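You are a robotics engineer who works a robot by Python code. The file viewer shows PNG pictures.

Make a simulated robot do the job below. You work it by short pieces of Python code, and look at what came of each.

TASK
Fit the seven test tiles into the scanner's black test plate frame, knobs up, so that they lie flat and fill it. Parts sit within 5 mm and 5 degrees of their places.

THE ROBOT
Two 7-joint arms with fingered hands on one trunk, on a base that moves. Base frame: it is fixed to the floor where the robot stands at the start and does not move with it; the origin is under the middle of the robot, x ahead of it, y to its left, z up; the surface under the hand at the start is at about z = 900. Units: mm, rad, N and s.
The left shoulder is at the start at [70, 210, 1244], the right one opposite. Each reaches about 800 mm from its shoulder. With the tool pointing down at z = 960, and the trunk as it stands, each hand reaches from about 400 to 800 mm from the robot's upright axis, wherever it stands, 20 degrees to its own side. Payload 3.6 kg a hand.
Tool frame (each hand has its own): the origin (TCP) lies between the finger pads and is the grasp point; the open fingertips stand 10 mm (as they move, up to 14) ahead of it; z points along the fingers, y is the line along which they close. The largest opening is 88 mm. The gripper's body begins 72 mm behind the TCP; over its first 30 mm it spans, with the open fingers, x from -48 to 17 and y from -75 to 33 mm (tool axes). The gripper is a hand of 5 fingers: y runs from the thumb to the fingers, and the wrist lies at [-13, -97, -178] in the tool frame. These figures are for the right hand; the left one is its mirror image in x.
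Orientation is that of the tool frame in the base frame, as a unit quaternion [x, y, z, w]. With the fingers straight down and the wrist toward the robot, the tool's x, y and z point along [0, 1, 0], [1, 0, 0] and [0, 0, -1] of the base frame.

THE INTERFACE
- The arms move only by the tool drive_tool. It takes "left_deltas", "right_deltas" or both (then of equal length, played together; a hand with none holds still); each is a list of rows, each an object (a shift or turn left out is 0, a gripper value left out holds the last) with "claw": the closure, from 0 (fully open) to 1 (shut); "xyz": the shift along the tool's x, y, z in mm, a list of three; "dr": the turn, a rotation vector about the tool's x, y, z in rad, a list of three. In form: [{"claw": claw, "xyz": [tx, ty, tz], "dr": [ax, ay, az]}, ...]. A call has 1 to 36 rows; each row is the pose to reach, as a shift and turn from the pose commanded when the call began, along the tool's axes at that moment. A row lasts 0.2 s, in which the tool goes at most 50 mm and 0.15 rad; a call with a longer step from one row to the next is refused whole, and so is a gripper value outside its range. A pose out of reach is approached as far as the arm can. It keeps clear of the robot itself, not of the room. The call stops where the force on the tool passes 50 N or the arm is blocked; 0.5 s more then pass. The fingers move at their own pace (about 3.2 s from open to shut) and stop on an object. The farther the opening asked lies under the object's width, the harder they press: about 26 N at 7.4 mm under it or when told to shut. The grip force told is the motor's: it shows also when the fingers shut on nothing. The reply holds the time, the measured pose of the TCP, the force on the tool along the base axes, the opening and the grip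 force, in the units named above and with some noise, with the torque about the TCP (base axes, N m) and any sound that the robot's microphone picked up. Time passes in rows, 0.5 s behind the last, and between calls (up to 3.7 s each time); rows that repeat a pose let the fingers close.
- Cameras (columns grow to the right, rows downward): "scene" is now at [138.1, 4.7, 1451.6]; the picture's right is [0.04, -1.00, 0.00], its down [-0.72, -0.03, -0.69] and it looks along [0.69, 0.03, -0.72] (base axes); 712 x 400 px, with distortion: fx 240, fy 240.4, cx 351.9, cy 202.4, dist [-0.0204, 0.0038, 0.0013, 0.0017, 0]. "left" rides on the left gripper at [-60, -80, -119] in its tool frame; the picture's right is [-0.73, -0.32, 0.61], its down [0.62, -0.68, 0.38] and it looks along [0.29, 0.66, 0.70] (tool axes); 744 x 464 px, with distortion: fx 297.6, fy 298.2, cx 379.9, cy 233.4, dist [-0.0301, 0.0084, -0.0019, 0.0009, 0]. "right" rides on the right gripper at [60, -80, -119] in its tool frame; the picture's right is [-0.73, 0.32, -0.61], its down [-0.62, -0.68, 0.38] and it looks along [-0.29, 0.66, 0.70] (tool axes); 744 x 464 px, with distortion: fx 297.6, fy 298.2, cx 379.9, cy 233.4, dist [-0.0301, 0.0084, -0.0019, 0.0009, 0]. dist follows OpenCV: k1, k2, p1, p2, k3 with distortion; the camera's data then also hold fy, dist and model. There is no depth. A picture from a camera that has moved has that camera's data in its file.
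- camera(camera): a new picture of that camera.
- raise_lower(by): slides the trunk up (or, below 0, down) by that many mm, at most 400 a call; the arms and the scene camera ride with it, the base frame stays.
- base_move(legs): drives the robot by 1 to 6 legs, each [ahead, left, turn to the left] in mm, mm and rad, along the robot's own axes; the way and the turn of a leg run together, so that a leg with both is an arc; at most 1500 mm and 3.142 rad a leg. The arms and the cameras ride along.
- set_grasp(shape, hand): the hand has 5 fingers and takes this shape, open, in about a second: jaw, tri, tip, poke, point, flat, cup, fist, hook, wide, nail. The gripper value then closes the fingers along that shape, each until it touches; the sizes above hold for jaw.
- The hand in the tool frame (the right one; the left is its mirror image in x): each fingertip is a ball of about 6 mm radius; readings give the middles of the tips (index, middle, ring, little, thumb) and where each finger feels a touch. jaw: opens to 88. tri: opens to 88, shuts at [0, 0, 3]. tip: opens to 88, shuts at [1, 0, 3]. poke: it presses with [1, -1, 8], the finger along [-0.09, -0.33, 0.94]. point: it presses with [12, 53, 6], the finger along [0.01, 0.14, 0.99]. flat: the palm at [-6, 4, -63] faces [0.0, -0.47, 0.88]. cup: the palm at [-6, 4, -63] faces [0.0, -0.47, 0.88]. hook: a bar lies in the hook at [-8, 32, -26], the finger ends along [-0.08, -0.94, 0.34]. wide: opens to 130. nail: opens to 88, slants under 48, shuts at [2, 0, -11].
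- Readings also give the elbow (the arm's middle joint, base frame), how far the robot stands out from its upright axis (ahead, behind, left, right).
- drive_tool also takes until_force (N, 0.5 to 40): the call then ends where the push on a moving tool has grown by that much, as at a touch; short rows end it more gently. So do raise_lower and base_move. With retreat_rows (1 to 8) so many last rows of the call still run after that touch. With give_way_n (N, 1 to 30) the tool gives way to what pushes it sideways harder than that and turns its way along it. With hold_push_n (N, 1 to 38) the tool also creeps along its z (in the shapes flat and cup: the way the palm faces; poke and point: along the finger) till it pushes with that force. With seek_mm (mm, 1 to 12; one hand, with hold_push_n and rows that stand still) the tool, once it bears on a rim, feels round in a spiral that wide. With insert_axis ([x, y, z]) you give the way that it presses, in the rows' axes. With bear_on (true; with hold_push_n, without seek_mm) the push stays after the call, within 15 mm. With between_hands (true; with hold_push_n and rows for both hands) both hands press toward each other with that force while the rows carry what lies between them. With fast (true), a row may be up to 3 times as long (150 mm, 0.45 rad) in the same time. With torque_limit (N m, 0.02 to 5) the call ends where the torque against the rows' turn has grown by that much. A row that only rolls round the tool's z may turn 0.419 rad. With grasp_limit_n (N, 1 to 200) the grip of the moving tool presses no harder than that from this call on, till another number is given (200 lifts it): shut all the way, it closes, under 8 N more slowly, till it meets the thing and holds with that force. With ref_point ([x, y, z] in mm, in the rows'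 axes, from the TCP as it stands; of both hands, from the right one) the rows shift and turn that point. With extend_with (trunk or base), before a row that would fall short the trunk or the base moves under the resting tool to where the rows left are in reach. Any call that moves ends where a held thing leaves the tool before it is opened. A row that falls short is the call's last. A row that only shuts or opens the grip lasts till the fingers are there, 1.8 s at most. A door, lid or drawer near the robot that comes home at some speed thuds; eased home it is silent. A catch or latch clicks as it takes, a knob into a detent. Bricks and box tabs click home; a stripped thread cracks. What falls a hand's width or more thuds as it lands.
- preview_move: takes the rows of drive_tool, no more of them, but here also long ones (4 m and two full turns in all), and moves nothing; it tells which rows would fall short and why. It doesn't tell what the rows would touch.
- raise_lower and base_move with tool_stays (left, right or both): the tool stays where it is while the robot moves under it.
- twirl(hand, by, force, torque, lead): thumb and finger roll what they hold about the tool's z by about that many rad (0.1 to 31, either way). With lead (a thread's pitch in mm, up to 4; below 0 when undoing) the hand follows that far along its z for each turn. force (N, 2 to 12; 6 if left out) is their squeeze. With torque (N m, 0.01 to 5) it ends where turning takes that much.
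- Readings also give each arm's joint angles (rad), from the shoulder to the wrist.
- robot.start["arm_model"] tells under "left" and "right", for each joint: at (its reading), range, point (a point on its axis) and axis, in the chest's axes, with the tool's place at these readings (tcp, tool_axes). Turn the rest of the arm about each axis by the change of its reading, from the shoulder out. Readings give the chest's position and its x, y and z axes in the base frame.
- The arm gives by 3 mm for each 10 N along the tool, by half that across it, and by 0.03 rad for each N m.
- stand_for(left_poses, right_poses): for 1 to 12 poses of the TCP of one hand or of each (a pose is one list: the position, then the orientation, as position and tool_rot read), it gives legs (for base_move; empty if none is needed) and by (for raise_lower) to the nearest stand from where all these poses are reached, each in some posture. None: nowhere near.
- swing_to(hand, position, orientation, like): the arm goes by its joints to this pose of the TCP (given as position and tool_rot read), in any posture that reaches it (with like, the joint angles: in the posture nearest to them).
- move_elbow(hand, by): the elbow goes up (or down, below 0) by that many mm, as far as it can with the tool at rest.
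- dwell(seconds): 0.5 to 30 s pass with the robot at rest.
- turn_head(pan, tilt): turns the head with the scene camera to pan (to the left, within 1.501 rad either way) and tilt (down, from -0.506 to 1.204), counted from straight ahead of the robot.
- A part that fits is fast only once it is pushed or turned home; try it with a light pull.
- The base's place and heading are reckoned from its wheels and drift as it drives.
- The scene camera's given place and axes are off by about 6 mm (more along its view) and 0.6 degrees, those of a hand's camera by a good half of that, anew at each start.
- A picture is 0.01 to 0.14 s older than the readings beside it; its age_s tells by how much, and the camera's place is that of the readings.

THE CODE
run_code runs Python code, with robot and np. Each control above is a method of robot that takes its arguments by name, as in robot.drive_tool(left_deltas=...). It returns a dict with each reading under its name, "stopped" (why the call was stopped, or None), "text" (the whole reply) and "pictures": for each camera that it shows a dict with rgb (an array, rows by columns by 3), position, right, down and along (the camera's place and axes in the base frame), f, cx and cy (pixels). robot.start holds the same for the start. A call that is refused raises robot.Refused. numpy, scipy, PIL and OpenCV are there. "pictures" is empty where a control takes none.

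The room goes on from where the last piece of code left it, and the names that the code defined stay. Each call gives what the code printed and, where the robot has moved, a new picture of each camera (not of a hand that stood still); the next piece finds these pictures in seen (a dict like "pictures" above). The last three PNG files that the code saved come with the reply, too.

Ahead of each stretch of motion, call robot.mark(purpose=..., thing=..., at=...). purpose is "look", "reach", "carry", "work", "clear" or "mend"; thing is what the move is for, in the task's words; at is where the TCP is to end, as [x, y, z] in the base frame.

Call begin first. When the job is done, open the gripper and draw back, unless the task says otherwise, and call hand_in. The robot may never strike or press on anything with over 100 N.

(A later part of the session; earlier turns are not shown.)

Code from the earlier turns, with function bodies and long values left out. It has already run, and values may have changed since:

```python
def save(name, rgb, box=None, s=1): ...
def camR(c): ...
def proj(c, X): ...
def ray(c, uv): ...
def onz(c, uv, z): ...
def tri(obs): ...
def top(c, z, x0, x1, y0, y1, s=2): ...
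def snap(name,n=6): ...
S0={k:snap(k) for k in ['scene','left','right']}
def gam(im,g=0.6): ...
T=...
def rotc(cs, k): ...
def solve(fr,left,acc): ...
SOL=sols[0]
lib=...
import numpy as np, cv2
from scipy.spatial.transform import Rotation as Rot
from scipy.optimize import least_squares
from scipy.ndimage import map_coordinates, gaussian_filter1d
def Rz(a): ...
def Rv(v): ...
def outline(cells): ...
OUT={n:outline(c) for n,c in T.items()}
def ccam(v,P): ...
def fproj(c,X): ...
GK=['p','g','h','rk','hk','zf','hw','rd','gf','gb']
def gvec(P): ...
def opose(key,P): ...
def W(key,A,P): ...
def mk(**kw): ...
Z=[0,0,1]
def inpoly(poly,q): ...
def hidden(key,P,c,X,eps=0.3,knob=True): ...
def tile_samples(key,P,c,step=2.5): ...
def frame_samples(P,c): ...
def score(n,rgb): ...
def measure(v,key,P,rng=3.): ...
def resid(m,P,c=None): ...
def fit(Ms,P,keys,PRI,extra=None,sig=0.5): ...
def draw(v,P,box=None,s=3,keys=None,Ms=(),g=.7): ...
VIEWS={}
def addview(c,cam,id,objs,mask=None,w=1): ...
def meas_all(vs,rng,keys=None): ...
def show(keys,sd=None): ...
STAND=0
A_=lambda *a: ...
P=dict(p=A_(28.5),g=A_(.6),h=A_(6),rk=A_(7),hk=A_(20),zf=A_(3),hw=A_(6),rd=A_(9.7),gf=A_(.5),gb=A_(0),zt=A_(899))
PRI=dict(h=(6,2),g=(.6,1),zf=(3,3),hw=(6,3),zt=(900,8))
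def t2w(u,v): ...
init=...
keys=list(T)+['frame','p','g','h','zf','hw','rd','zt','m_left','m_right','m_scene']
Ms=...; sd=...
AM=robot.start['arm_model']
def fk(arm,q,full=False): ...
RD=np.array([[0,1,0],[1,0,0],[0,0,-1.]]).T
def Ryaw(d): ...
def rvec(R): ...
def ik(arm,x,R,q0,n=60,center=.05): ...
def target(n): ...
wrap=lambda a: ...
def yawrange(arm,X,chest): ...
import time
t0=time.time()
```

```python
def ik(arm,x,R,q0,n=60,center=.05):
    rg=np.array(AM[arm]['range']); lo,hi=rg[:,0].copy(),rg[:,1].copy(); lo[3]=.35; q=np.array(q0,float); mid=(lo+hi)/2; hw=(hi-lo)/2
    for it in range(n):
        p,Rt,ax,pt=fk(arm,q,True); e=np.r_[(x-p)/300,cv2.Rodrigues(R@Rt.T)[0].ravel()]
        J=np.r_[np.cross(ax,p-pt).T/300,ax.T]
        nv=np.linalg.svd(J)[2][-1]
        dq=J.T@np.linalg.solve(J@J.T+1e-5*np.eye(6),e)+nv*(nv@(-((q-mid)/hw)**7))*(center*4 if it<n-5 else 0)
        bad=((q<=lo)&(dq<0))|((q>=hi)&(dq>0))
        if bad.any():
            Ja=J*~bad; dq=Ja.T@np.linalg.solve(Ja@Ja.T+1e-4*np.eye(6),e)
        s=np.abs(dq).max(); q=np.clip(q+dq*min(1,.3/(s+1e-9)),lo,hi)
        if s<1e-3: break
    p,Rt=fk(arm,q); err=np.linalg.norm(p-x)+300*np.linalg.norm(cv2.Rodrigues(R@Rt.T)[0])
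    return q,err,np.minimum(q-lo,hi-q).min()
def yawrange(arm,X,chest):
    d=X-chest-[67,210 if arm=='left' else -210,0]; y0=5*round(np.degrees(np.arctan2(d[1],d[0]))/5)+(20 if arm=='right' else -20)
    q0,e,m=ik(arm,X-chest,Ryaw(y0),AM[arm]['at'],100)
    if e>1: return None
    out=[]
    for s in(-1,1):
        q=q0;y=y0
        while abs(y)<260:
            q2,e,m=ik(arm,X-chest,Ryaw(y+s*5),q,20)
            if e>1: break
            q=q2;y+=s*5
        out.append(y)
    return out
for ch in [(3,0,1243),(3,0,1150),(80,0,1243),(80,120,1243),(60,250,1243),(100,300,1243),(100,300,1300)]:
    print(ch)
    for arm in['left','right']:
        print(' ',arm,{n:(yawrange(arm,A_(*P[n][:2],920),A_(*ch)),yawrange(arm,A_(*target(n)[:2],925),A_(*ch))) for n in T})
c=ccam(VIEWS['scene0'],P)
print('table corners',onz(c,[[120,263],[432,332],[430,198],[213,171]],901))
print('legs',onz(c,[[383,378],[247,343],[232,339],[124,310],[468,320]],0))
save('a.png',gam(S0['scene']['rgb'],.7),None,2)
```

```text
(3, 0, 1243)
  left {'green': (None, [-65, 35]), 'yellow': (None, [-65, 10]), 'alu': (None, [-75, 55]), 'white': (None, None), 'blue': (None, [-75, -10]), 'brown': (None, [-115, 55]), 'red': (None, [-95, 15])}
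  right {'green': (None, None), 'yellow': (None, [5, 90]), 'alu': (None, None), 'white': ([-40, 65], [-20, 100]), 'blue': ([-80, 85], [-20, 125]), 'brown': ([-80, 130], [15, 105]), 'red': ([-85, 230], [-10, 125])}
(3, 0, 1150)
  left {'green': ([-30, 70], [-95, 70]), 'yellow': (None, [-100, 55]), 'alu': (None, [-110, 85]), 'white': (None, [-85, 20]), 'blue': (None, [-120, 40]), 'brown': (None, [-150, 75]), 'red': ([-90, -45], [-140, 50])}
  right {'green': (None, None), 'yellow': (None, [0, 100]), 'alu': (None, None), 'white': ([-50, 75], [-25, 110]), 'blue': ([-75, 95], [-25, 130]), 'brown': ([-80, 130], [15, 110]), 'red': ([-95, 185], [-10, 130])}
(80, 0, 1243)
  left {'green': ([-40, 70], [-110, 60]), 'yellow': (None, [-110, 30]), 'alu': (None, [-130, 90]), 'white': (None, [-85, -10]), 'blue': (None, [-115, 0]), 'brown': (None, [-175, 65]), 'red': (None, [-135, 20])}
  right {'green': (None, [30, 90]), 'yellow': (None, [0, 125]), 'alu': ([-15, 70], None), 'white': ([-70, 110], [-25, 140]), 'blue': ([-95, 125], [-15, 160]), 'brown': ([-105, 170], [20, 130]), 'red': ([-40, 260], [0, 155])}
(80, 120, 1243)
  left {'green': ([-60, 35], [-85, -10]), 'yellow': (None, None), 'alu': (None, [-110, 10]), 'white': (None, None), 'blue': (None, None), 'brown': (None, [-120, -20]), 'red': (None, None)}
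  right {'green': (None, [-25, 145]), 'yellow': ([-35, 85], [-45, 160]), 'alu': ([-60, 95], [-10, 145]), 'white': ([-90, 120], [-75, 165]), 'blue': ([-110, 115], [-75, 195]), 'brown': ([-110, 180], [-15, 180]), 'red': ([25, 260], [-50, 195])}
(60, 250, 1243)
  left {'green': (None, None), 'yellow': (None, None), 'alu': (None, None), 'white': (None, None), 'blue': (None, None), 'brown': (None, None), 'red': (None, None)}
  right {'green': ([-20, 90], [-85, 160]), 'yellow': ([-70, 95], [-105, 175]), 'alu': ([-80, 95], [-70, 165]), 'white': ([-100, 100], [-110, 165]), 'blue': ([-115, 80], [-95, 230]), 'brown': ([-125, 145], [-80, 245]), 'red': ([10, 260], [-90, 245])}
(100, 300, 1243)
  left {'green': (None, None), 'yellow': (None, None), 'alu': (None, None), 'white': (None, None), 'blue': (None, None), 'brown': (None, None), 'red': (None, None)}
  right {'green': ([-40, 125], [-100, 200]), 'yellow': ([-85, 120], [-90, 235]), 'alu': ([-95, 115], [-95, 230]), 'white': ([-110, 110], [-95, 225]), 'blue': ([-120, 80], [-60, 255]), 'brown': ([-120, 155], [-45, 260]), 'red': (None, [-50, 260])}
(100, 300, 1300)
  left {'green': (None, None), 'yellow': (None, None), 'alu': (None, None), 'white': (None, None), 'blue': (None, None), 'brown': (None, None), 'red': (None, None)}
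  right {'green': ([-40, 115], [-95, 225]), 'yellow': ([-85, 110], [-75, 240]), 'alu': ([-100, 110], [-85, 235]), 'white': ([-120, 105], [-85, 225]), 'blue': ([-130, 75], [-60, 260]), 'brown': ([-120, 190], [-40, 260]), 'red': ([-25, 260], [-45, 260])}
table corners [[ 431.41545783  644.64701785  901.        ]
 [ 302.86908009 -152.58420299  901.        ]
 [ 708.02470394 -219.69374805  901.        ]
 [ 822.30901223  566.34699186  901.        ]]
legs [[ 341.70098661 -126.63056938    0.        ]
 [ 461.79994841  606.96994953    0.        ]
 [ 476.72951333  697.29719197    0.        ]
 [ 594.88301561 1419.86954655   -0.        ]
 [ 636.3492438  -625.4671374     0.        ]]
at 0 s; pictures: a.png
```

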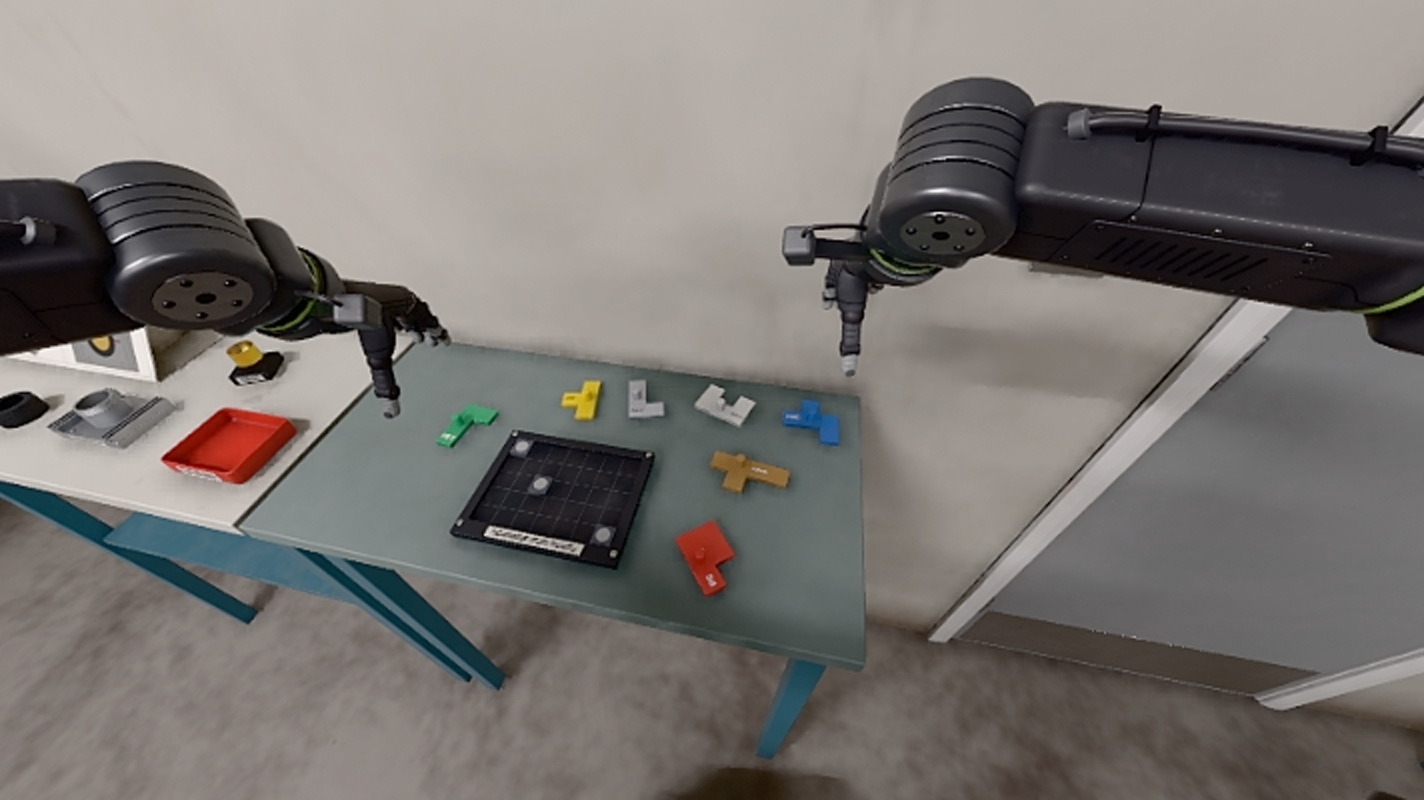

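```python
LAST=robot.start
def cur(r=None):
    r=r or LAST
    return np.array(r['right_position'],float),Rot.from_quat(r['right_tool_rot']).as_matrix()
def torows(poses,base=None):
    x0,R0=base or cur(); rows=[]
    for p in poses:
        d=dict(xyz=[float(a) for a in R0.T@(np.asarray(p[0])-x0)],dr=[float(a) for a in rvec(R0.T@p[1])])
        if len(p)>2 and p[2] is not None: d['claw']=float(p[2])
        rows.append(d)
    return rows
def hyp(st,X,yaw):
    return Rz(-np.radians(st[2]))@(np.asarray(X,float)-[st[0],st[1],st[3]]),Ryaw(yaw-st[2])
def seq(n,y0,d):
    a=P[n][:2]; b=target(n)[:2]
    return [([*a,970],y0),([*a,918],y0),([*a,960],y0),([*(a+b)/2,965],y0+d/2),([*b,960],y0+d),([*b,923],y0+d),([*b,970],y0+d)]
for st in [(70,260,-9,0),(90,300,0,0)]:
    print('stand',st)
    for n,y0,d in [('green',30,5.8),('alu',25,-17),('white',70,-160.6),('white',-65,199.4),('brown',125,-172),('brown',-60,188),('red',110,-129.6),('blue',0,-3)]:
        r=robot.preview_move(right_deltas=torows([hyp(st,*s) for s in seq(n,y0,d)]))
        print(n,y0,d,r['text'][:400])
print(r.keys())
```

```text
stand (70, 260, -9, 0)
green 30 5.8 every row is in reach
right fingertips at the last pose, as now bent (base frame): [[491.0, 126.0, 968.0], [502.0, 117.0, 967.0], [512.0, 107.0, 970.0], [520.0, 96.0, 986.0], [425.0, 53.0, 969.0]]
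alu 25 -17 every row is in reach
right fingertips at the last pose, as now bent (base frame): [[478.0, 135.0, 968.0], [483.0, 121.0, 967.0], [487.0, 108.0, 970.0], [489.0, 95.0, 986.0], [385.0, 101.0, 969.0]]
white 70 -160.6 every row is in reach
right fingertips at the last pose, as now bent (base frame): [[500.0, -71.0, 968.0], [486.0, -74.0, 967.0], [472.0, -76.0, 970.0], [459.0, -76.0, 986.0], [481.0, 26.0, 969.0]]
white -65 199.4 every row is in reach
right fingertips at the last pose, as now bent (base frame): [[446.0, 2.0, 968.0], [453.0, 14.0, 967.0], [461.0, 25.0, 970.0], [471.0, 34.0, 986.0], [528.0, -53.0, 969.0]]
brown 125 -172 every row is in reach
right fingertips at the last pose, as now bent (base frame): [[418.0, 34.0, 968.0], [411.0, 22.0, 967.0], [402.0, 11.0, 970.0], [392.0, 2.0, 986.0], [337.0, 91.0, 969.0]]
brown -60 188 every row is in reach
right fingertips at the last pose, as now bent (base frame): [[338.0, 90.0, 968.0], [346.0, 101.0, 967.0], [356.0, 111.0, 970.0], [366.0, 119.0, 986.0], [413.0, 26.0, 969.0]]
red 110 -129.6 every row is in reach
right fingertips at the last pose, as now bent (base frame): [[454.0, 0.0, 968.0], [452.0, -14.0, 967.0], [450.0, -27.0, 970.0], [445.0, -40.0, 986.0], [356.0, 14.0, 969.0]]
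blue 0 -3 every row is in reach
right fingertips at the last pose, as now bent (base frame): [[481.0, -13.0, 968.0], [483.0, -27.0, 967.0], [484.0, -41.0, 970.0], [484.0, -54.0, 986.0], [383.0, -28.0, 969.0]]
stand (90, 300, 0, 0)
green 30 5.8 every row is in reach
right fingertips at the last pose, as now bent (base frame): [[485.0, 7.0, 968.0], [494.0, -4.0, 967.0], [502.0, -15.0, 970.0], [508.0, -27.0, 986.0], [408.0, -55.0, 969.0]]
alu 25 -17 every row is in reach
right fingertips at the last pose, as now bent (base frame): [[473.0, 18.0, 968.0], [476.0, 4.0, 967.0], [478.0, -10.0, 970.0], [478.0, -23.0, 986.0], [376.0, -1.0, 969.0]]
white 70 -160.6 every row is in reach
right fingertips at the last pose, as now bent (base frame): [[463.0, -188.0, 968.0], [449.0, -189.0, 967.0], [435.0, -189.0, 970.0], [422.0, -187.0, 986.0], [459.0, -89.0, 969.0]]
white -65 199.4 every row is in reach
right fingertips at the last pose, as now bent (base frame): [[420.0, -108.0, 968.0], [430.0, -97.0, 967.0], [440.0, -88.0, 970.0], [450.0, -80.0, 986.0], [493.0, -175.0, 969.0]]
brown 125 -172 every row is in reach
right fingertips at the last pose, as now bent (base frame): [[399.0, -72.0, 968.0], [389.0, -83.0, 967.0], [379.0, -92.0, 970.0], [368.0, -99.0, 986.0], [327.0, -3.0, 969.0]]
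brown -60 188 every row is in reach
right fingertips at the last pose, as now bent (base frame): [[327.0, -4.0, 968.0], [338.0, 5.0, 967.0], [349.0, 14.0, 970.0], [360.0, 20.0, 986.0], [392.0, -79.0, 969.0]]
red 110 -129.6 right hand would fall short: row 5 (row 5: joint 4 at its end (1 is at the shoulder); short by 83.0 mm and 1.03 rad; another posture of the arm reaches the last pose; with extend_with the robot looks for a place from which the rows are in reach)
right fingertips at the last pose, as now bent (base frame): [[428.0, -111.0, 968.0], [424.0, -124.0, 967.0], [420.0, -138.0, 970.0], [413.0, -149.0, 986.
blue 0 -3 every row is in reach
right fingertips at the last pose, as now bent (base frame): [[453.0, -128.0, 968.0], [453.0, -142.0, 967.0], [452.0, -156.0, 970.0], [449.0, -169.0, 986.0], [353.0, -128.0, 969.0]]
dict_keys(['stopped', 'text', 'every row is in reach', 'right fingertips at the last pose, as now bent (base frame)', 'pictures'])
at 0 s; pictures: scene
```

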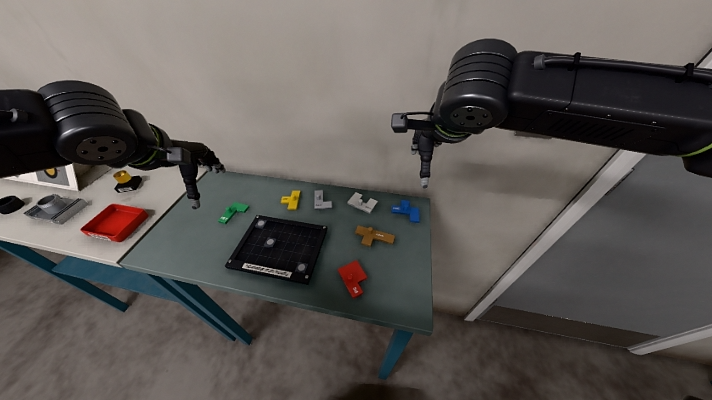

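```python
for st in [(65,260,0,0),(55,240,0,0),(65,280,0,0),(70,260,-5,0)]:
    o=[]
    for n,d,ys in [('green',5.8,[-10,10,30,50,70]),('alu',-17,[-20,0,25,60]),('yellow',-11,[-30,0,30,60]),('white',-160.6,[50,60,70,80]),('white',199.4,[-80,-65,-50]),('brown',-172,[100,115,130]),('brown',188,[-90,-70,-50]),('red',-129.6,[60,80,100,120]),('blue',-3,[-40,0,30])]:
        o.append((n,[y0 for y0 in ys if 'every row is in reach' in robot.preview_move(right_deltas=torows([hyp(st,*s) for s in seq(n,y0,d)]))['text']]))
    print(st,o)
```

```text
(65, 260, 0, 0) [('green', [-10, 10, 30, 50, 70]), ('alu', [-20, 0, 25, 60]), ('yellow', [-30, 0, 30, 60]), ('white', [50, 60, 70, 80]), ('white', [-80, -65, -50]), ('brown', [100, 115, 130]), ('brown', [-90, -70, -50]), ('red', [100, 120]), ('blue', [-40, 0, 30])]
(55, 240, 0, 0) [('green', [-10, 10, 30, 50, 70]), ('alu', [-20, 0, 25, 60]), ('yellow', [-30, 0, 30, 60]), ('white', [50, 60, 70, 80]), ('white', [-80, -65, -50]), ('brown', [100, 115, 130]), ('brown', [-90, -70, -50]), ('red', [80, 100, 120]), ('blue', [-40, 0, 30])]
(65, 280, 0, 0) [('green', [-10, 10, 30, 50, 70]), ('alu', [-20, 0, 25, 60]), ('yellow', [-30, 0, 30, 60]), ('white', [50, 60, 70, 80]), ('white', [-80, -65, -50]), ('brown', [115, 130]), ('brown', [-90, -70, -50]), ('red', [100, 120]), ('blue', [-40, 0, 30])]
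(70, 260, -5, 0) [('green', [-10, 10, 30, 50, 70]), ('alu', [-20, 0, 25, 60]), ('yellow', [-30, 0, 30, 60]), ('white', [50, 60, 70, 80]), ('white', [-80, -65, -50]), ('brown', [100, 115, 130]), ('brown', [-90, -70, -50]), ('red', [60, 80, 100, 120]), ('blue', [-40, 0, 30])]
at 0 s; pictures: scene
```

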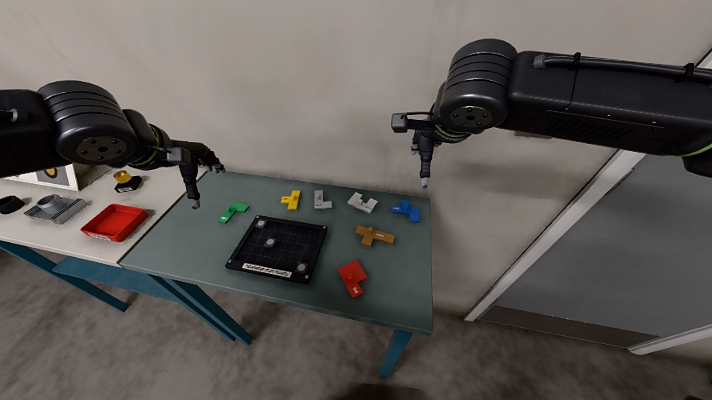

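```python
robot.mark(purpose='reach',thing='green PET test tile',at=[563,143,1185])
r=robot.base_move(legs=[[55,245,0]]); print(r['stopped'])
r=robot.set_grasp(shape='tri',hand='right'); LAST=r; print(r['text'])
```

```text
None
time: 3.6
left_position: [522.4, 544.4, 1160.7]
left_tool_rot: [0.71, 0.704, -0.002, 0.0]
left_contact_force: [-0.4, -0.7, -0.1]
left_torque: [0.03, 0.02, 0.0]
left_grip_width: 87.4
left_grip_force: 0.1
left_shape: jaw
left_fingertips: [[-4.6, 48.7, 2.0], [9.2, 50.1, 3.4], [23.4, 49.9, 0.4], [36.0, 47.7, -16.0], [-0.4, -49.8, 1.1]]
left_joint angles: [-0.209, 2.072, 0.311, 2.185, 1.501, -0.894, 0.93]
left_elbow: [186.9, 723.8, 1390.1]
right_position: [562.7, 143.0, 1184.6]
right_tool_rot: [0.71, 0.704, -0.001, 0.001]
right_contact_force: [1.0, -0.4, -0.2]
right_torque: [-0.04, 0.01, 0.0]
right_grip_width: 86.3
right_grip_force: 0.1
right_shape: tri
right_fingertips: [[6.4, 49.2, 2.0], [-7.1, 49.8, 2.8], [-20.8, -6.0, -41.5], [-31.4, -7.4, -46.4], [0.3, -50.1, 1.2]]
right_joint angles: [2.011, 0.705, -1.688, 2.005, 1.319, -1.414, 1.328]
right_elbow: [351.8, -142.9, 1347.7]
trunk travel left (down, up): [-779.0, 161.0]
robot x, y, heading: [53.0, 252.4, -0.005]
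stands out: [572.0, 267.0, 555.0, 450.0]
chest position: [58.6, 248.9, 1243.1]
chest axes: [[1.0, -0.006, -0.0024], [0.006, 1.0, -0.0007], [0.0024, 0.0007, 1.0]]
head pan, tilt: [0.045, 0.799]
at 4 s; pictures: scene, right, left
```

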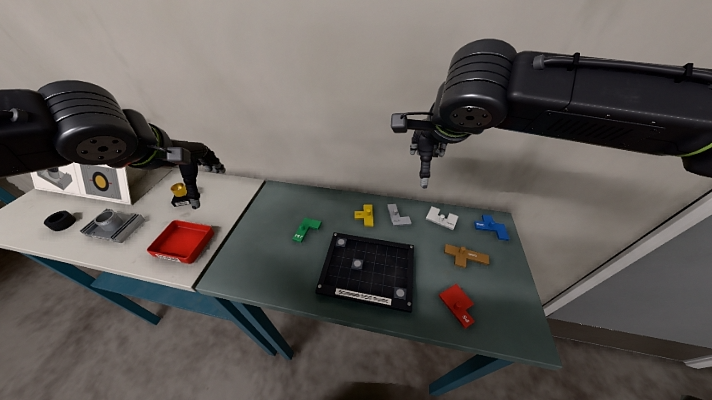

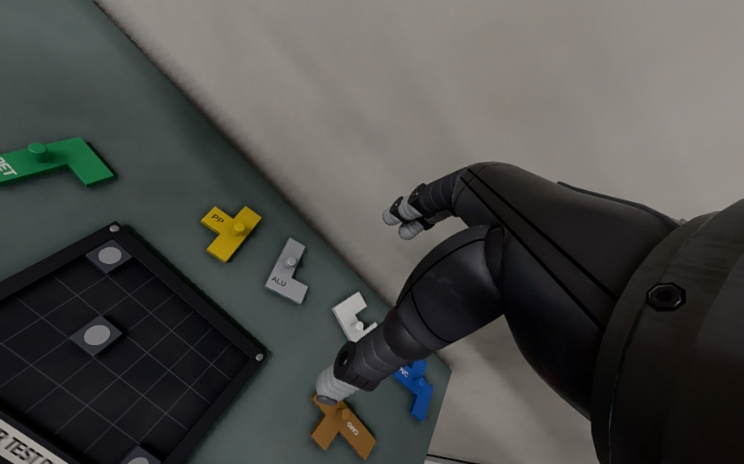

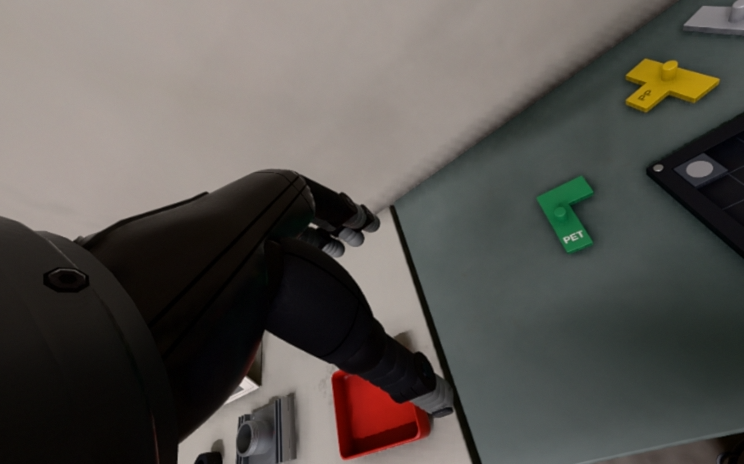

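```python
STAND=1
P['b_0']=np.zeros(3); PRI['b_0']=(np.zeros(3),A_(8,8,15))
def pmask(polys,shape=(464,744),dil=5):
    m=np.zeros(shape,np.uint8)
    for p in polys: cv2.fillPoly(m,[np.array(p,np.int32)],1)
    return cv2.dilate(m,np.ones((2*dil+1,2*dil+1),np.uint8))>0
S1={k:snap(k) for k in ['scene','left','right']}
vs=[addview(S1['scene'],'scene','scene1',list(T)+['frame'],w=.5),
    addview(S1['left'],'left','left1',['green','yellow','frame']),
    addview(S1['right'],'right','right1',['green','yellow','alu','white','blue','brown','frame'],pmask([[(314,400),(318,375),(340,345),(365,335),(395,305),(420,255),(382,220),(470,160),(744,190),(744,464),(595,464),(500,320),(410,362),(375,392),(335,406)]]))]
for v in vs:
    for rg in(6,4,2):
        Ms=meas_all([v],rg,[k for k in T] if rg>3 else None); fit(Ms,P,['v_'+v['id']],{'v_'+v['id']:(np.zeros(6),A_(5,5,5,10,10,10))},sig=rg/3)
    print(v['id'],np.round(P['v_'+v['id']],1))
Ms=meas_all(VIEWS.values(),2)
keys=list(T)+['frame','p','g','h','zf','hw','rd','zt','m_left','m_right','m_scene','b_0']
for i in VIEWS: P['v_'+i]=np.zeros(6)
t0=time.time()
sd=fit(Ms,P,keys,PRI,sig=3)
sd=fit(Ms,P,keys+['v_'+i for i in VIEWS],PRI)
show(keys+['v_'+i for i in VIEWS],sd); print(time.time()-t0)
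for m in Ms: print(m['v']['id'],m['key'],len(m['uv']),np.round(resid(m,P).std(),2),end='; ')
save('a.png',draw(VIEWS['right1'],P,(0,120,450,464),3))
```

```text
scene1 [ 5.1 -0.7 -0.7 -1.5 -1.6 -1.4]
left1 [-3.5 -4.2 -1.6 -7.  14.8  5.4]
right1 [ 1.6  1.3  1.9 -3.1  0.7 -5.6]
green [615.2  416.48 -14.8 ] [2.4  1.62 0.21]
yellow [677.09 227.01   2.26] [2.78 1.77 0.19]
alu [682.54 147.51   8.48] [2.83 2.16 0.22]
white [662.96  12.64 -28.29] [2.79 3.02 0.22]
blue [ 646.38 -126.36   -5.99] [2.82 4.04 0.23]
brown [554.49 -18.   -16.89] [2.25 3.19 0.18]
red [409.19  31.42  30.69] [1.89 2.83 0.21]
frame [502.94 227.86  -8.98] [1.89 1.66 0.16]
p [27.71] [0.22]
g [0.57] [0.04]
h [6.55] [0.18]
zf [4.55] [0.24]
hw [6.99] [0.21]
rd [8.98] [0.08]
zt [905.37] [3.72]
m_left [-1.7  -0.61  2.27 -0.54  4.42  0.42] [1.6  1.59 2.02 2.11 1.81 2.09]
m_right [-1.71  3.58  0.55  0.86 -3.83 -1.15] [1.64 1.48 2.01 1.99 1.77 2.05]
m_scene [ 0.43 -8.06 -3.45 -2.22 -7.92  2.75] [1.79 1.83 2.83 2.14 2.32 2.22]
b_0 [ 0.32  3.53 -0.44] [0.9  2.   1.32]
v_scene0 [-0.06 -0.05 -0.02  0.22 -0.77  0.75] [0.29 0.29 0.29 1.13 1.14 1.24]
v_left0 [-0.07 -0.03  0.21 -0.22 -2.24 -1.14] [0.29 0.29 0.28 1.2  1.19 1.18]
v_right0 [ 0.27  0.08 -0.36  1.38 -0.82  1.58] [0.28 0.28 0.27 1.21 1.15 1.16]
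v_scene1 [ 0.06  0.    0.01 -0.33  0.4  -0.62] [0.29 0.29 0.29 1.13 1.14 1.24]
v_left1 [ 0.04  0.02 -0.18  0.14  2.86  1.2 ] [0.29 0.29 0.28 1.22 1.22 1.19]
v_right1 [-0.31 -0.    0.36 -1.26  0.28 -1.74] [0.28 0.28 0.27 1.22 1.14 1.17]
3.8506698608398438
scene0 green 87 0.3; scene0 yellow 86 0.23; scene0 alu 94 0.38; scene0 white 101 0.2; scene0 blue 104 0.12; scene0 brown 103 0.1; scene0 red 95 0.19; scene0 frame 294 0.15; left0 green 88 0.29; left0 yellow 87 0.13; left0 alu 70 0.4; left0 white 103 0.38; left0 frame 294 0.09; right0 yellow 81 0.18; right0 alu 69 0.78; right0 white 106 0.51; right0 blue 104 0.11; right0 brown 107 0.11; right0 red 75 0.17; right0 frame 27 0.11; scene1 green 89 0.17; scene1 yellow 87 0.29; scene1 alu 92 0.26; scene1 white 103 0.21; scene1 blue 101 0.18; scene1 brown 102 0.1; scene1 red 95 0.18; scene1 frame 294 0.16; left1 green 95 0.12; left1 yellow 78 0.12; left1 frame 27 0.17; right1 green 54 1.05; right1 yellow 87 0.39; right1 alu 93 0.41; right1 white 55 0.13; right1 blue 64 0.09; right1 brown 76 0.25; right1 frame 264 0.09;
at 4 s; pictures: a.png
```

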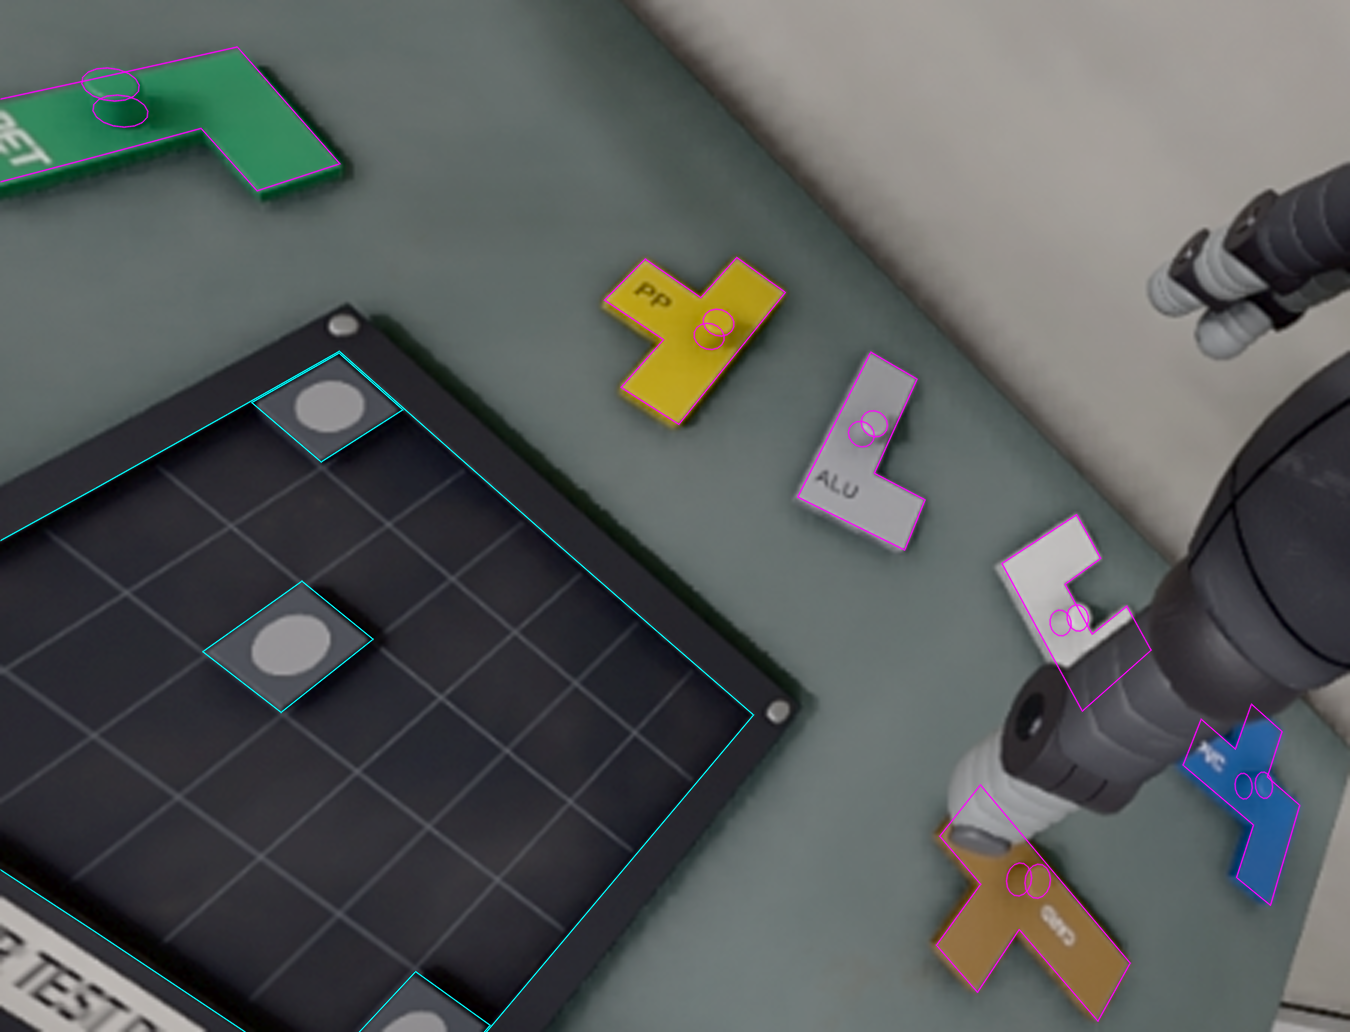

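```python
def bez(pts,n=200):
    from math import comb
    pts=np.array(pts,float); t=np.linspace(0,1,n)[:,None]; m=len(pts)-1
    return sum(comb(m,i)*t**i*(1-t)**(m-i)*pts[i] for i in range(m+1))
sst=lambda u:(lambda t:t*t*(3-2*t))(np.clip(u,0,1))
def yawof(R): M=R@RD.T; return np.degrees(np.arctan2(M[1,0]-M[0,1],M[0,0]+M[1,1]))
def path(ctrl,R1,dyaw=None,claw=None,vmax=42,wmax=.135,turn=(0,1),base=None):
    x0,R0=base or cur(); C=bez([x0]+list(ctrl),400); s=np.r_[0,np.cumsum(np.linalg.norm(np.diff(C,axis=0),axis=1))]; u=s/s[-1]
    if dyaw is None: dyaw=wrap(yawof(R1)-yawof(R0))
    rest=rvec((Rz(np.radians(dyaw))@R0).T@R1); a=sst((u-turn[0])/(turn[1]-turn[0]))
    cost=np.r_[0,np.cumsum((( np.diff(s)/vmax)**4+(np.diff(a)*(abs(np.radians(dyaw))+np.linalg.norm(rest))/wmax)**4)**.25)]
    n=int(np.ceil(cost[-1]+2)); w=np.minimum(1,np.minimum(np.arange(1,n+1),np.arange(n,0,-1))/3.); tt=np.cumsum(w)/w.sum()*cost[-1]
    out=[]
    for t in tt:
        ai=np.interp(t,cost,a); out.append((np.array([np.interp(t,cost,C[:,k]) for k in range(3)]),Rz(np.radians(dyaw)*ai)@R0@Rv(rest*ai),claw))
    return out
LOG=[]
def rep(r):
    x,R=cur(r)
    print('t',r['time'],'stop',r['stopped'],'pos',x,'yaw',round(yawof(R),2),'lean',np.round(np.degrees(R[:2,2]),2),'F',r['right_contact_force'],'Tq',r['right_torque'],'w',r['right_grip_width'],'gf',r['right_grip_force'])
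    print('  tips',r['right_fingertips'],'q',r['right_joint angles'],'elbow',r['right_elbow'])
    ex={k:v for k,v in r.items() if k not in robot.start}
    if ex: print('  ',ex)
def go(poses,check=True,**kw):
    global LAST
    rows=torows(poses)
    if check:
        t=robot.preview_move(right_deltas=rows)['text']
        if 'every row is in reach' not in t: raise Exception(t)
    r=robot.drive_tool(right_deltas=rows,**kw); LAST=r; LOG.append((poses,{k:v for k,v in r.items() if k!='pictures'})); rep(r)
    x,R=cur(r); print('  miss',np.round(x-poses[-1][0],2),np.round(np.degrees(rvec(R@poses[-1][1].T)),2),'rows',len(rows))
    return r
X=A_(*P['green'][:2],962)
robot.mark(purpose='reach',thing='green PET test tile',at=list(X))
r=go(path([X+[-10,-60,70],X],Ryaw(0),claw=.64))
```

```text
t 7.3 stop None pos [612.8 416.  961.8] yaw 0.16 lean [-0.08  0.08] F [-0.5, -1.2, -0.5] Tq [0.0, -0.03, 0.01] w 32.5 gf 0.1
  tips [[6.9, 21.7, 2.8], [-6.7, 21.2, 3.4], [-20.6, -6.3, -46.6], [-29.7, -6.9, -51.9], [0.1, -22.9, 1.7]] q [1.426, -0.22, -1.735, 1.089, 0.848, -1.271, 1.484] elbow [411.9, 130.4, 1196.3]
   {"right joints allow a turn about the tool's z of": [0.349, -1.745]}
  miss [-2.4  -0.48 -0.2 ] [0.08 0.08 0.16] rows 11
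at 7 s; pictures: scene, right
```

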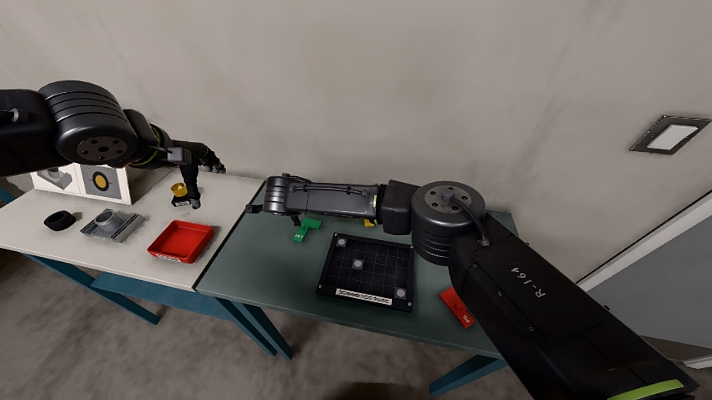

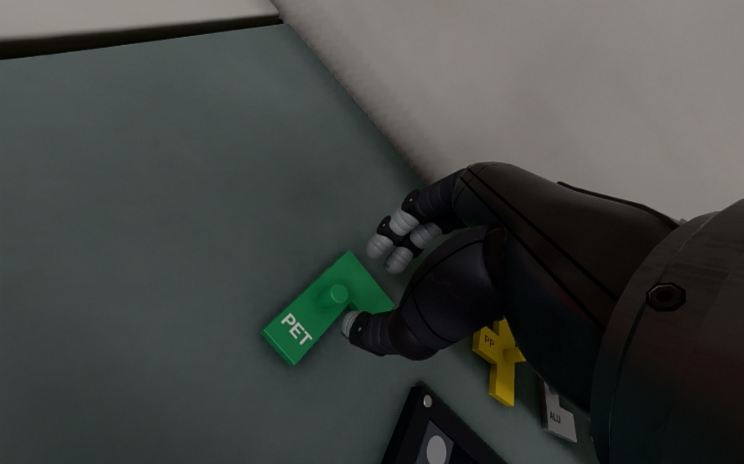

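```python
M_OPEN=pmask([[(342,322),(348,310),(375,314),(398,305),(412,272),(392,274),(384,262),(366,255),(367,240),(385,214),(412,190),(470,160),(744,190),(744,464),(592,464),(590,420),(540,375),(505,318),(470,335),(425,360),(375,355),(345,338)]],dil=4)
v=addview(snap('right'),'right','g_hov',['green','yellow','alu','frame'],M_OPEN); v['r']=LAST
print(v['position'],seen['right']['position'], LAST['pictures'].keys())
for rg in(10,5,3):
    Ms=meas_all([v],rg,[k for k in T] if rg>3 else None); fit(Ms,P,['v_'+v['id']],{'v_'+v['id']:(np.zeros(6),A_(5,5,5,10,10,10))},sig=rg/3)
print(v['id'],np.round(P['v_'+v['id']],1))
Ms=meas_all(VIEWS.values(),2)
for i in VIEWS: PRI['v_'+i]=(np.zeros(6),A_(.6,.6,.6,2.5,2.5,2.5))
sd=fit(Ms,P,keys+['v_'+i for i in VIEWS],PRI)
show(keys+['v_'+i for i in VIEWS],sd)
for rr,c in[(robot.start,robot.start['pictures']['right']),(LAST,v)]:
    x,R=cur(rr); print('mount',R.T@(c['position']-x),(camR(c)@R).round(4).tolist())
def drawtips(im,v,box,s):
    x,R=cur(v['r']); c=ccam(v,P)
    for i in(0,1,4):
        X=x+R@np.array(v['r']['right_fingertips'][i]); uv=fproj(c,X[None])[0]; rad=6*c['f']/((X-c['position'])@c['along'])
        cv2.circle(im,tuple(np.round(((uv-box[:2]+.5)*s-.5)*16).astype(int).tolist()),int(rad*s*16),(255,255,0),1,cv2.LINE_AA,4)
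    return im
box=(250,200,450,380)
save('a.png',drawtips(draw(v,P,box,6,Ms=Ms),v,box,6))
```

```text
[ 533.6  475.7 1083.5] [ 533.6  475.7 1083.5] dict_keys([])
g_hov [ 3.   0.7 -1.9 -3.8  1.7 -0.7]
green [617.31 417.43 -14.83] [1.78 1.47 0.16]
yellow [679.71 226.81   2.15] [1.88 1.58 0.17]
alu [685.08 146.48   8.4 ] [1.94 1.64 0.19]
white [665.13  10.29 -28.39] [2.04 1.78 0.19]
blue [ 648.1  -130.09   -6.1 ] [2.18 1.98 0.21]
brown [555.42 -20.44 -16.98] [1.99 1.77 0.16]
red [408.71  29.79  30.57] [1.92 1.7  0.18]
frame [503.65 227.89  -9.07] [1.78 1.49 0.13]
p [27.97] [0.07]
g [0.6] [0.03]
h [6.95] [0.15]
zf [5.27] [0.21]
hw [7.26] [0.2]
rd [9.07] [0.04]
zt [901.09] [1.9]
m_left [-2.03 -0.04  3.12 -0.66  2.78  1.  ] [1.44 1.43 1.91 2.13 2.1  2.16]
m_right [-0.66  3.66  0.87 -0.19 -3.34 -0.51] [1.42 1.44 1.9  2.03 1.73 1.93]
m_scene [-0.26 -7.26 -5.82 -1.91 -6.16  3.52] [1.74 1.82 2.1  2.49 2.49 2.35]
b_0 [-0.41  2.31 -1.36] [0.94 0.97 1.88]
v_scene0 [ 0.   -0.17 -0.19  0.04 -0.53  0.65] [0.57 0.57 0.54 1.84 1.86 1.94]
v_left0 [-0.52  0.01  0.1  -0.02 -1.06 -1.04] [0.53 0.54 0.52 1.85 1.81 1.82]
v_right0 [ 0.31  0.34 -0.13  1.65 -0.8   1.41] [0.52 0.53 0.48 1.74 1.66 1.67]
v_scene1 [-0.01  0.    0.13 -0.28 -0.25 -0.2 ] [0.57 0.57 0.54 1.84 1.86 1.93]
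v_left1 [ 0.33 -0.01  0.02 -0.24  2.15  1.43] [0.53 0.54 0.52 1.87 1.91 1.82]
v_right1 [-0.41 -0.09  0.33 -0.62 -0.78 -0.5 ] [0.52 0.49 0.43 1.64 1.55 1.48]
v_g_hov [ 0.04  0.08 -0.17 -1.1   0.27 -1.11] [0.57 0.5  0.49 1.78 1.75 1.59]
mount [  59.31254541  -79.75175779 -118.57490918] [[-0.7258, 0.3212, -0.6083], [-0.623, -0.6818, 0.3834], [-0.2916, 0.6573, 0.695]]
mount [  60.09604552  -79.20255386 -121.50325417] [[-0.7271, 0.3218, -0.6064], [-0.6226, -0.6812, 0.3851], [-0.2892, 0.6576, 0.6957]]
at 7 s; pictures: a.png
```

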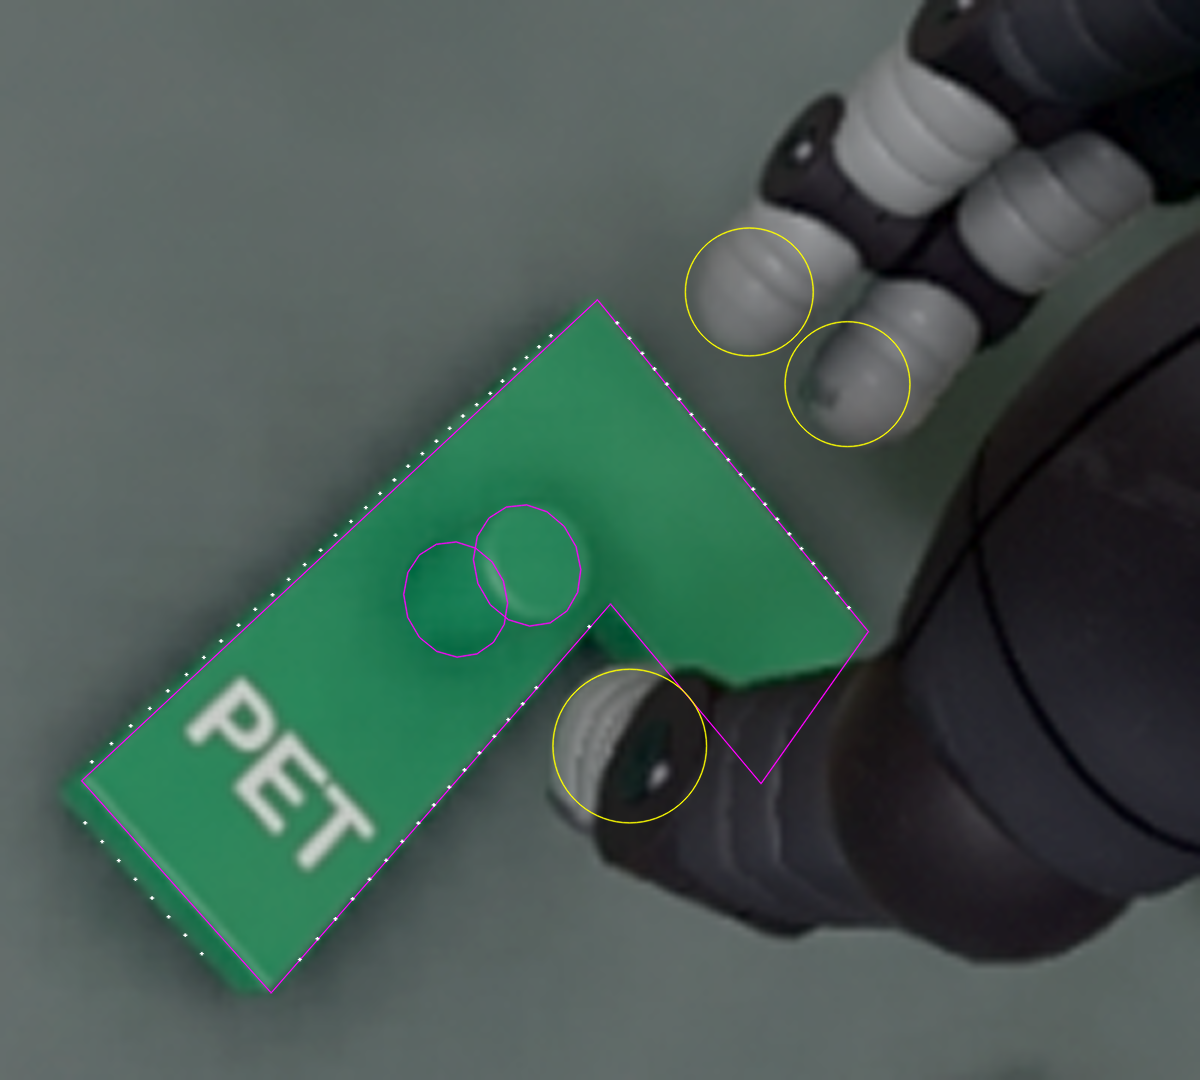

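```python
r=robot.dwell(seconds=0.5); LAST=r; rep(r); print(r['chest position'],LOG[-1][1]['chest position'],r['left_position'])
c=robot.camera(camera='right'); print(c.keys()); c=c['pictures']['right']
x,R=cur(r); print(c['position'],'mount',R.T@(c['position']-x),(camR(c)@R).round(4).tolist())
```

```text
t 7.9 stop None pos [612.8 415.8 961.8] yaw 0.16 lean [-0.08  0.08] F [0.6, 0.1, -0.6] Tq [0.0, 0.02, 0.03] w 32.5 gf 0.0
  tips [[6.9, 21.7, 2.8], [-6.7, 21.2, 3.4], [-20.6, -6.3, -46.6], [-29.7, -6.9, -51.9], [0.1, -22.9, 1.7]] q [1.426, -0.22, -1.735, 1.089, 0.848, -1.272, 1.484] elbow [411.9, 130.4, 1196.3]
   {'left_mean force': [0.17, 0.3, -0.01], 'right_mean force': [0.72, -0.01, -0.2]}
[59.1, 249.2, 1244.5] [59.1, 249.2, 1244.5] [522.4, 544.8, 1160.6]
dict_keys(['stopped', 'text', 'taken', 'pictures'])
[ 533.6  475.5 1083.6] mount [  60.09618716  -79.20269511 -121.60325397] [[-0.7271, 0.3217, -0.6065], [-0.6225, -0.6815, 0.3848], [-0.2895, 0.6573, 0.6958]]
at 8 s; pictures: scene
```

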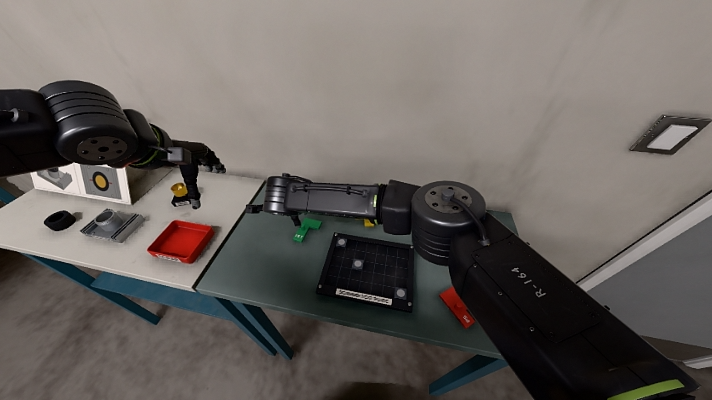

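```python
P['p']=A_(28.);P['rk']=A_(6.5);P['hk']=A_(16.)
keys=[k for k in keys if k!='p']
for i in VIEWS: PRI['v_'+i]=(np.zeros(6),A_(1.2,1.2,1.2,2.5,2.5,2.5))
Ms=meas_all(VIEWS.values(),2)
sd=fit(Ms,P,keys+['v_'+i for i in VIEWS],PRI); show(keys,sd)
v=VIEWS['g_hov']; x,R=cur(v['r']); c=ccam(v,P)
MT=R.T@(c['position']-x); MR=c['R']@R; print(MT,MR)
def tool_of(v):
    c=ccam(v,P); R=c['R'].T@MR; return c['position']-R@MT,R
def toolcam():
    c=dict(VIEWS['g_hov']); c['position']=MT; c['R']=MR; c['right'],c['down'],c['along']=MR; return c
def tipcrop(rgb,tip,s=10,hw=24):
    c=toolcam(); X=np.array(tip,float); uv=fproj(c,X[None])[0]; b=(int(uv[0])-hw,int(uv[1])-hw)
    im=cv2.resize(gam(rgb,.7)[b[1]:b[1]+2*hw,b[0]:b[0]+2*hw],None,fx=s,fy=s,interpolation=cv2.INTER_CUBIC)
    d=X-MT; d/=np.linalg.norm(d); e1=np.cross(d,[0,0,1]); e1/=np.linalg.norm(e1); e2=np.cross(d,e1); a=np.linspace(0,2*np.pi,40)[:,None]
    q=fproj(c,X+6*(np.cos(a)*e1+np.sin(a)*e2))
    cv2.polylines(im,[np.round(((q-b+.5)*s-.5)*16).astype(np.int32)],False,(255,255,0),1,cv2.LINE_AA,4)
    return im
t1=[[6.4,49.2,2.0],[-7.1,49.8,2.8],[0.3,-50.1,1.2]]; t2=[v['r']['right_fingertips'][i] for i in(0,1,4)]
save('a.png',np.vstack([np.hstack([tipcrop(S1['right']['rgb'],t) for t in t1]),np.hstack([tipcrop(v['rgb'],t) for t in t2])]))
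L2=snap('left'); save('b.png',gam(L2['rgb'],.7),(440,100,744,360),4)
```

```text
green [617.63 417.52 -14.79] [1.82 1.59 0.18]
yellow [680.18 226.81   2.12] [1.88 1.64 0.18]
alu [685.5  146.34   8.38] [1.94 1.65 0.21]
white [665.62   9.95 -28.39] [2.07 1.64 0.21]
blue [ 648.58 -130.64   -6.06] [2.26 1.65 0.22]
brown [555.75 -20.83 -16.99] [2.09 1.58 0.18]
red [408.81  29.48  30.56] [2.03 1.56 0.2 ]
frame [503.88 227.86  -9.07] [1.86 1.54 0.15]
g [0.58] [0.03]
h [6.99] [0.14]
zf [5.37] [0.2]
hw [7.3] [0.19]
rd [9.08] [0.04]
zt [900.62] [1.74]
m_left [-1.71  0.1   2.94 -0.62  2.39  0.8 ] [1.49 1.49 1.98 2.25 2.13 2.27]
m_right [-0.5   3.29  0.92 -0.11 -3.53 -0.7 ] [1.47 1.49 1.95 2.1  1.81 2.09]
m_scene [-0.41 -7.08 -6.18 -2.02 -5.82  3.38] [1.89 1.94 2.15 2.48 2.63 2.49]
b_0 [-0.2   2.15 -1.28] [1.27 1.07 1.96]
[  58.04947296  -81.34534013 -119.0189181 ] [[-0.7270031   0.3254244  -0.60462009]
 [-0.62379558 -0.68102755  0.38351082]
 [-0.28695916  0.65597289  0.69810744]]
at 8 s; pictures: a.png, b.png
```

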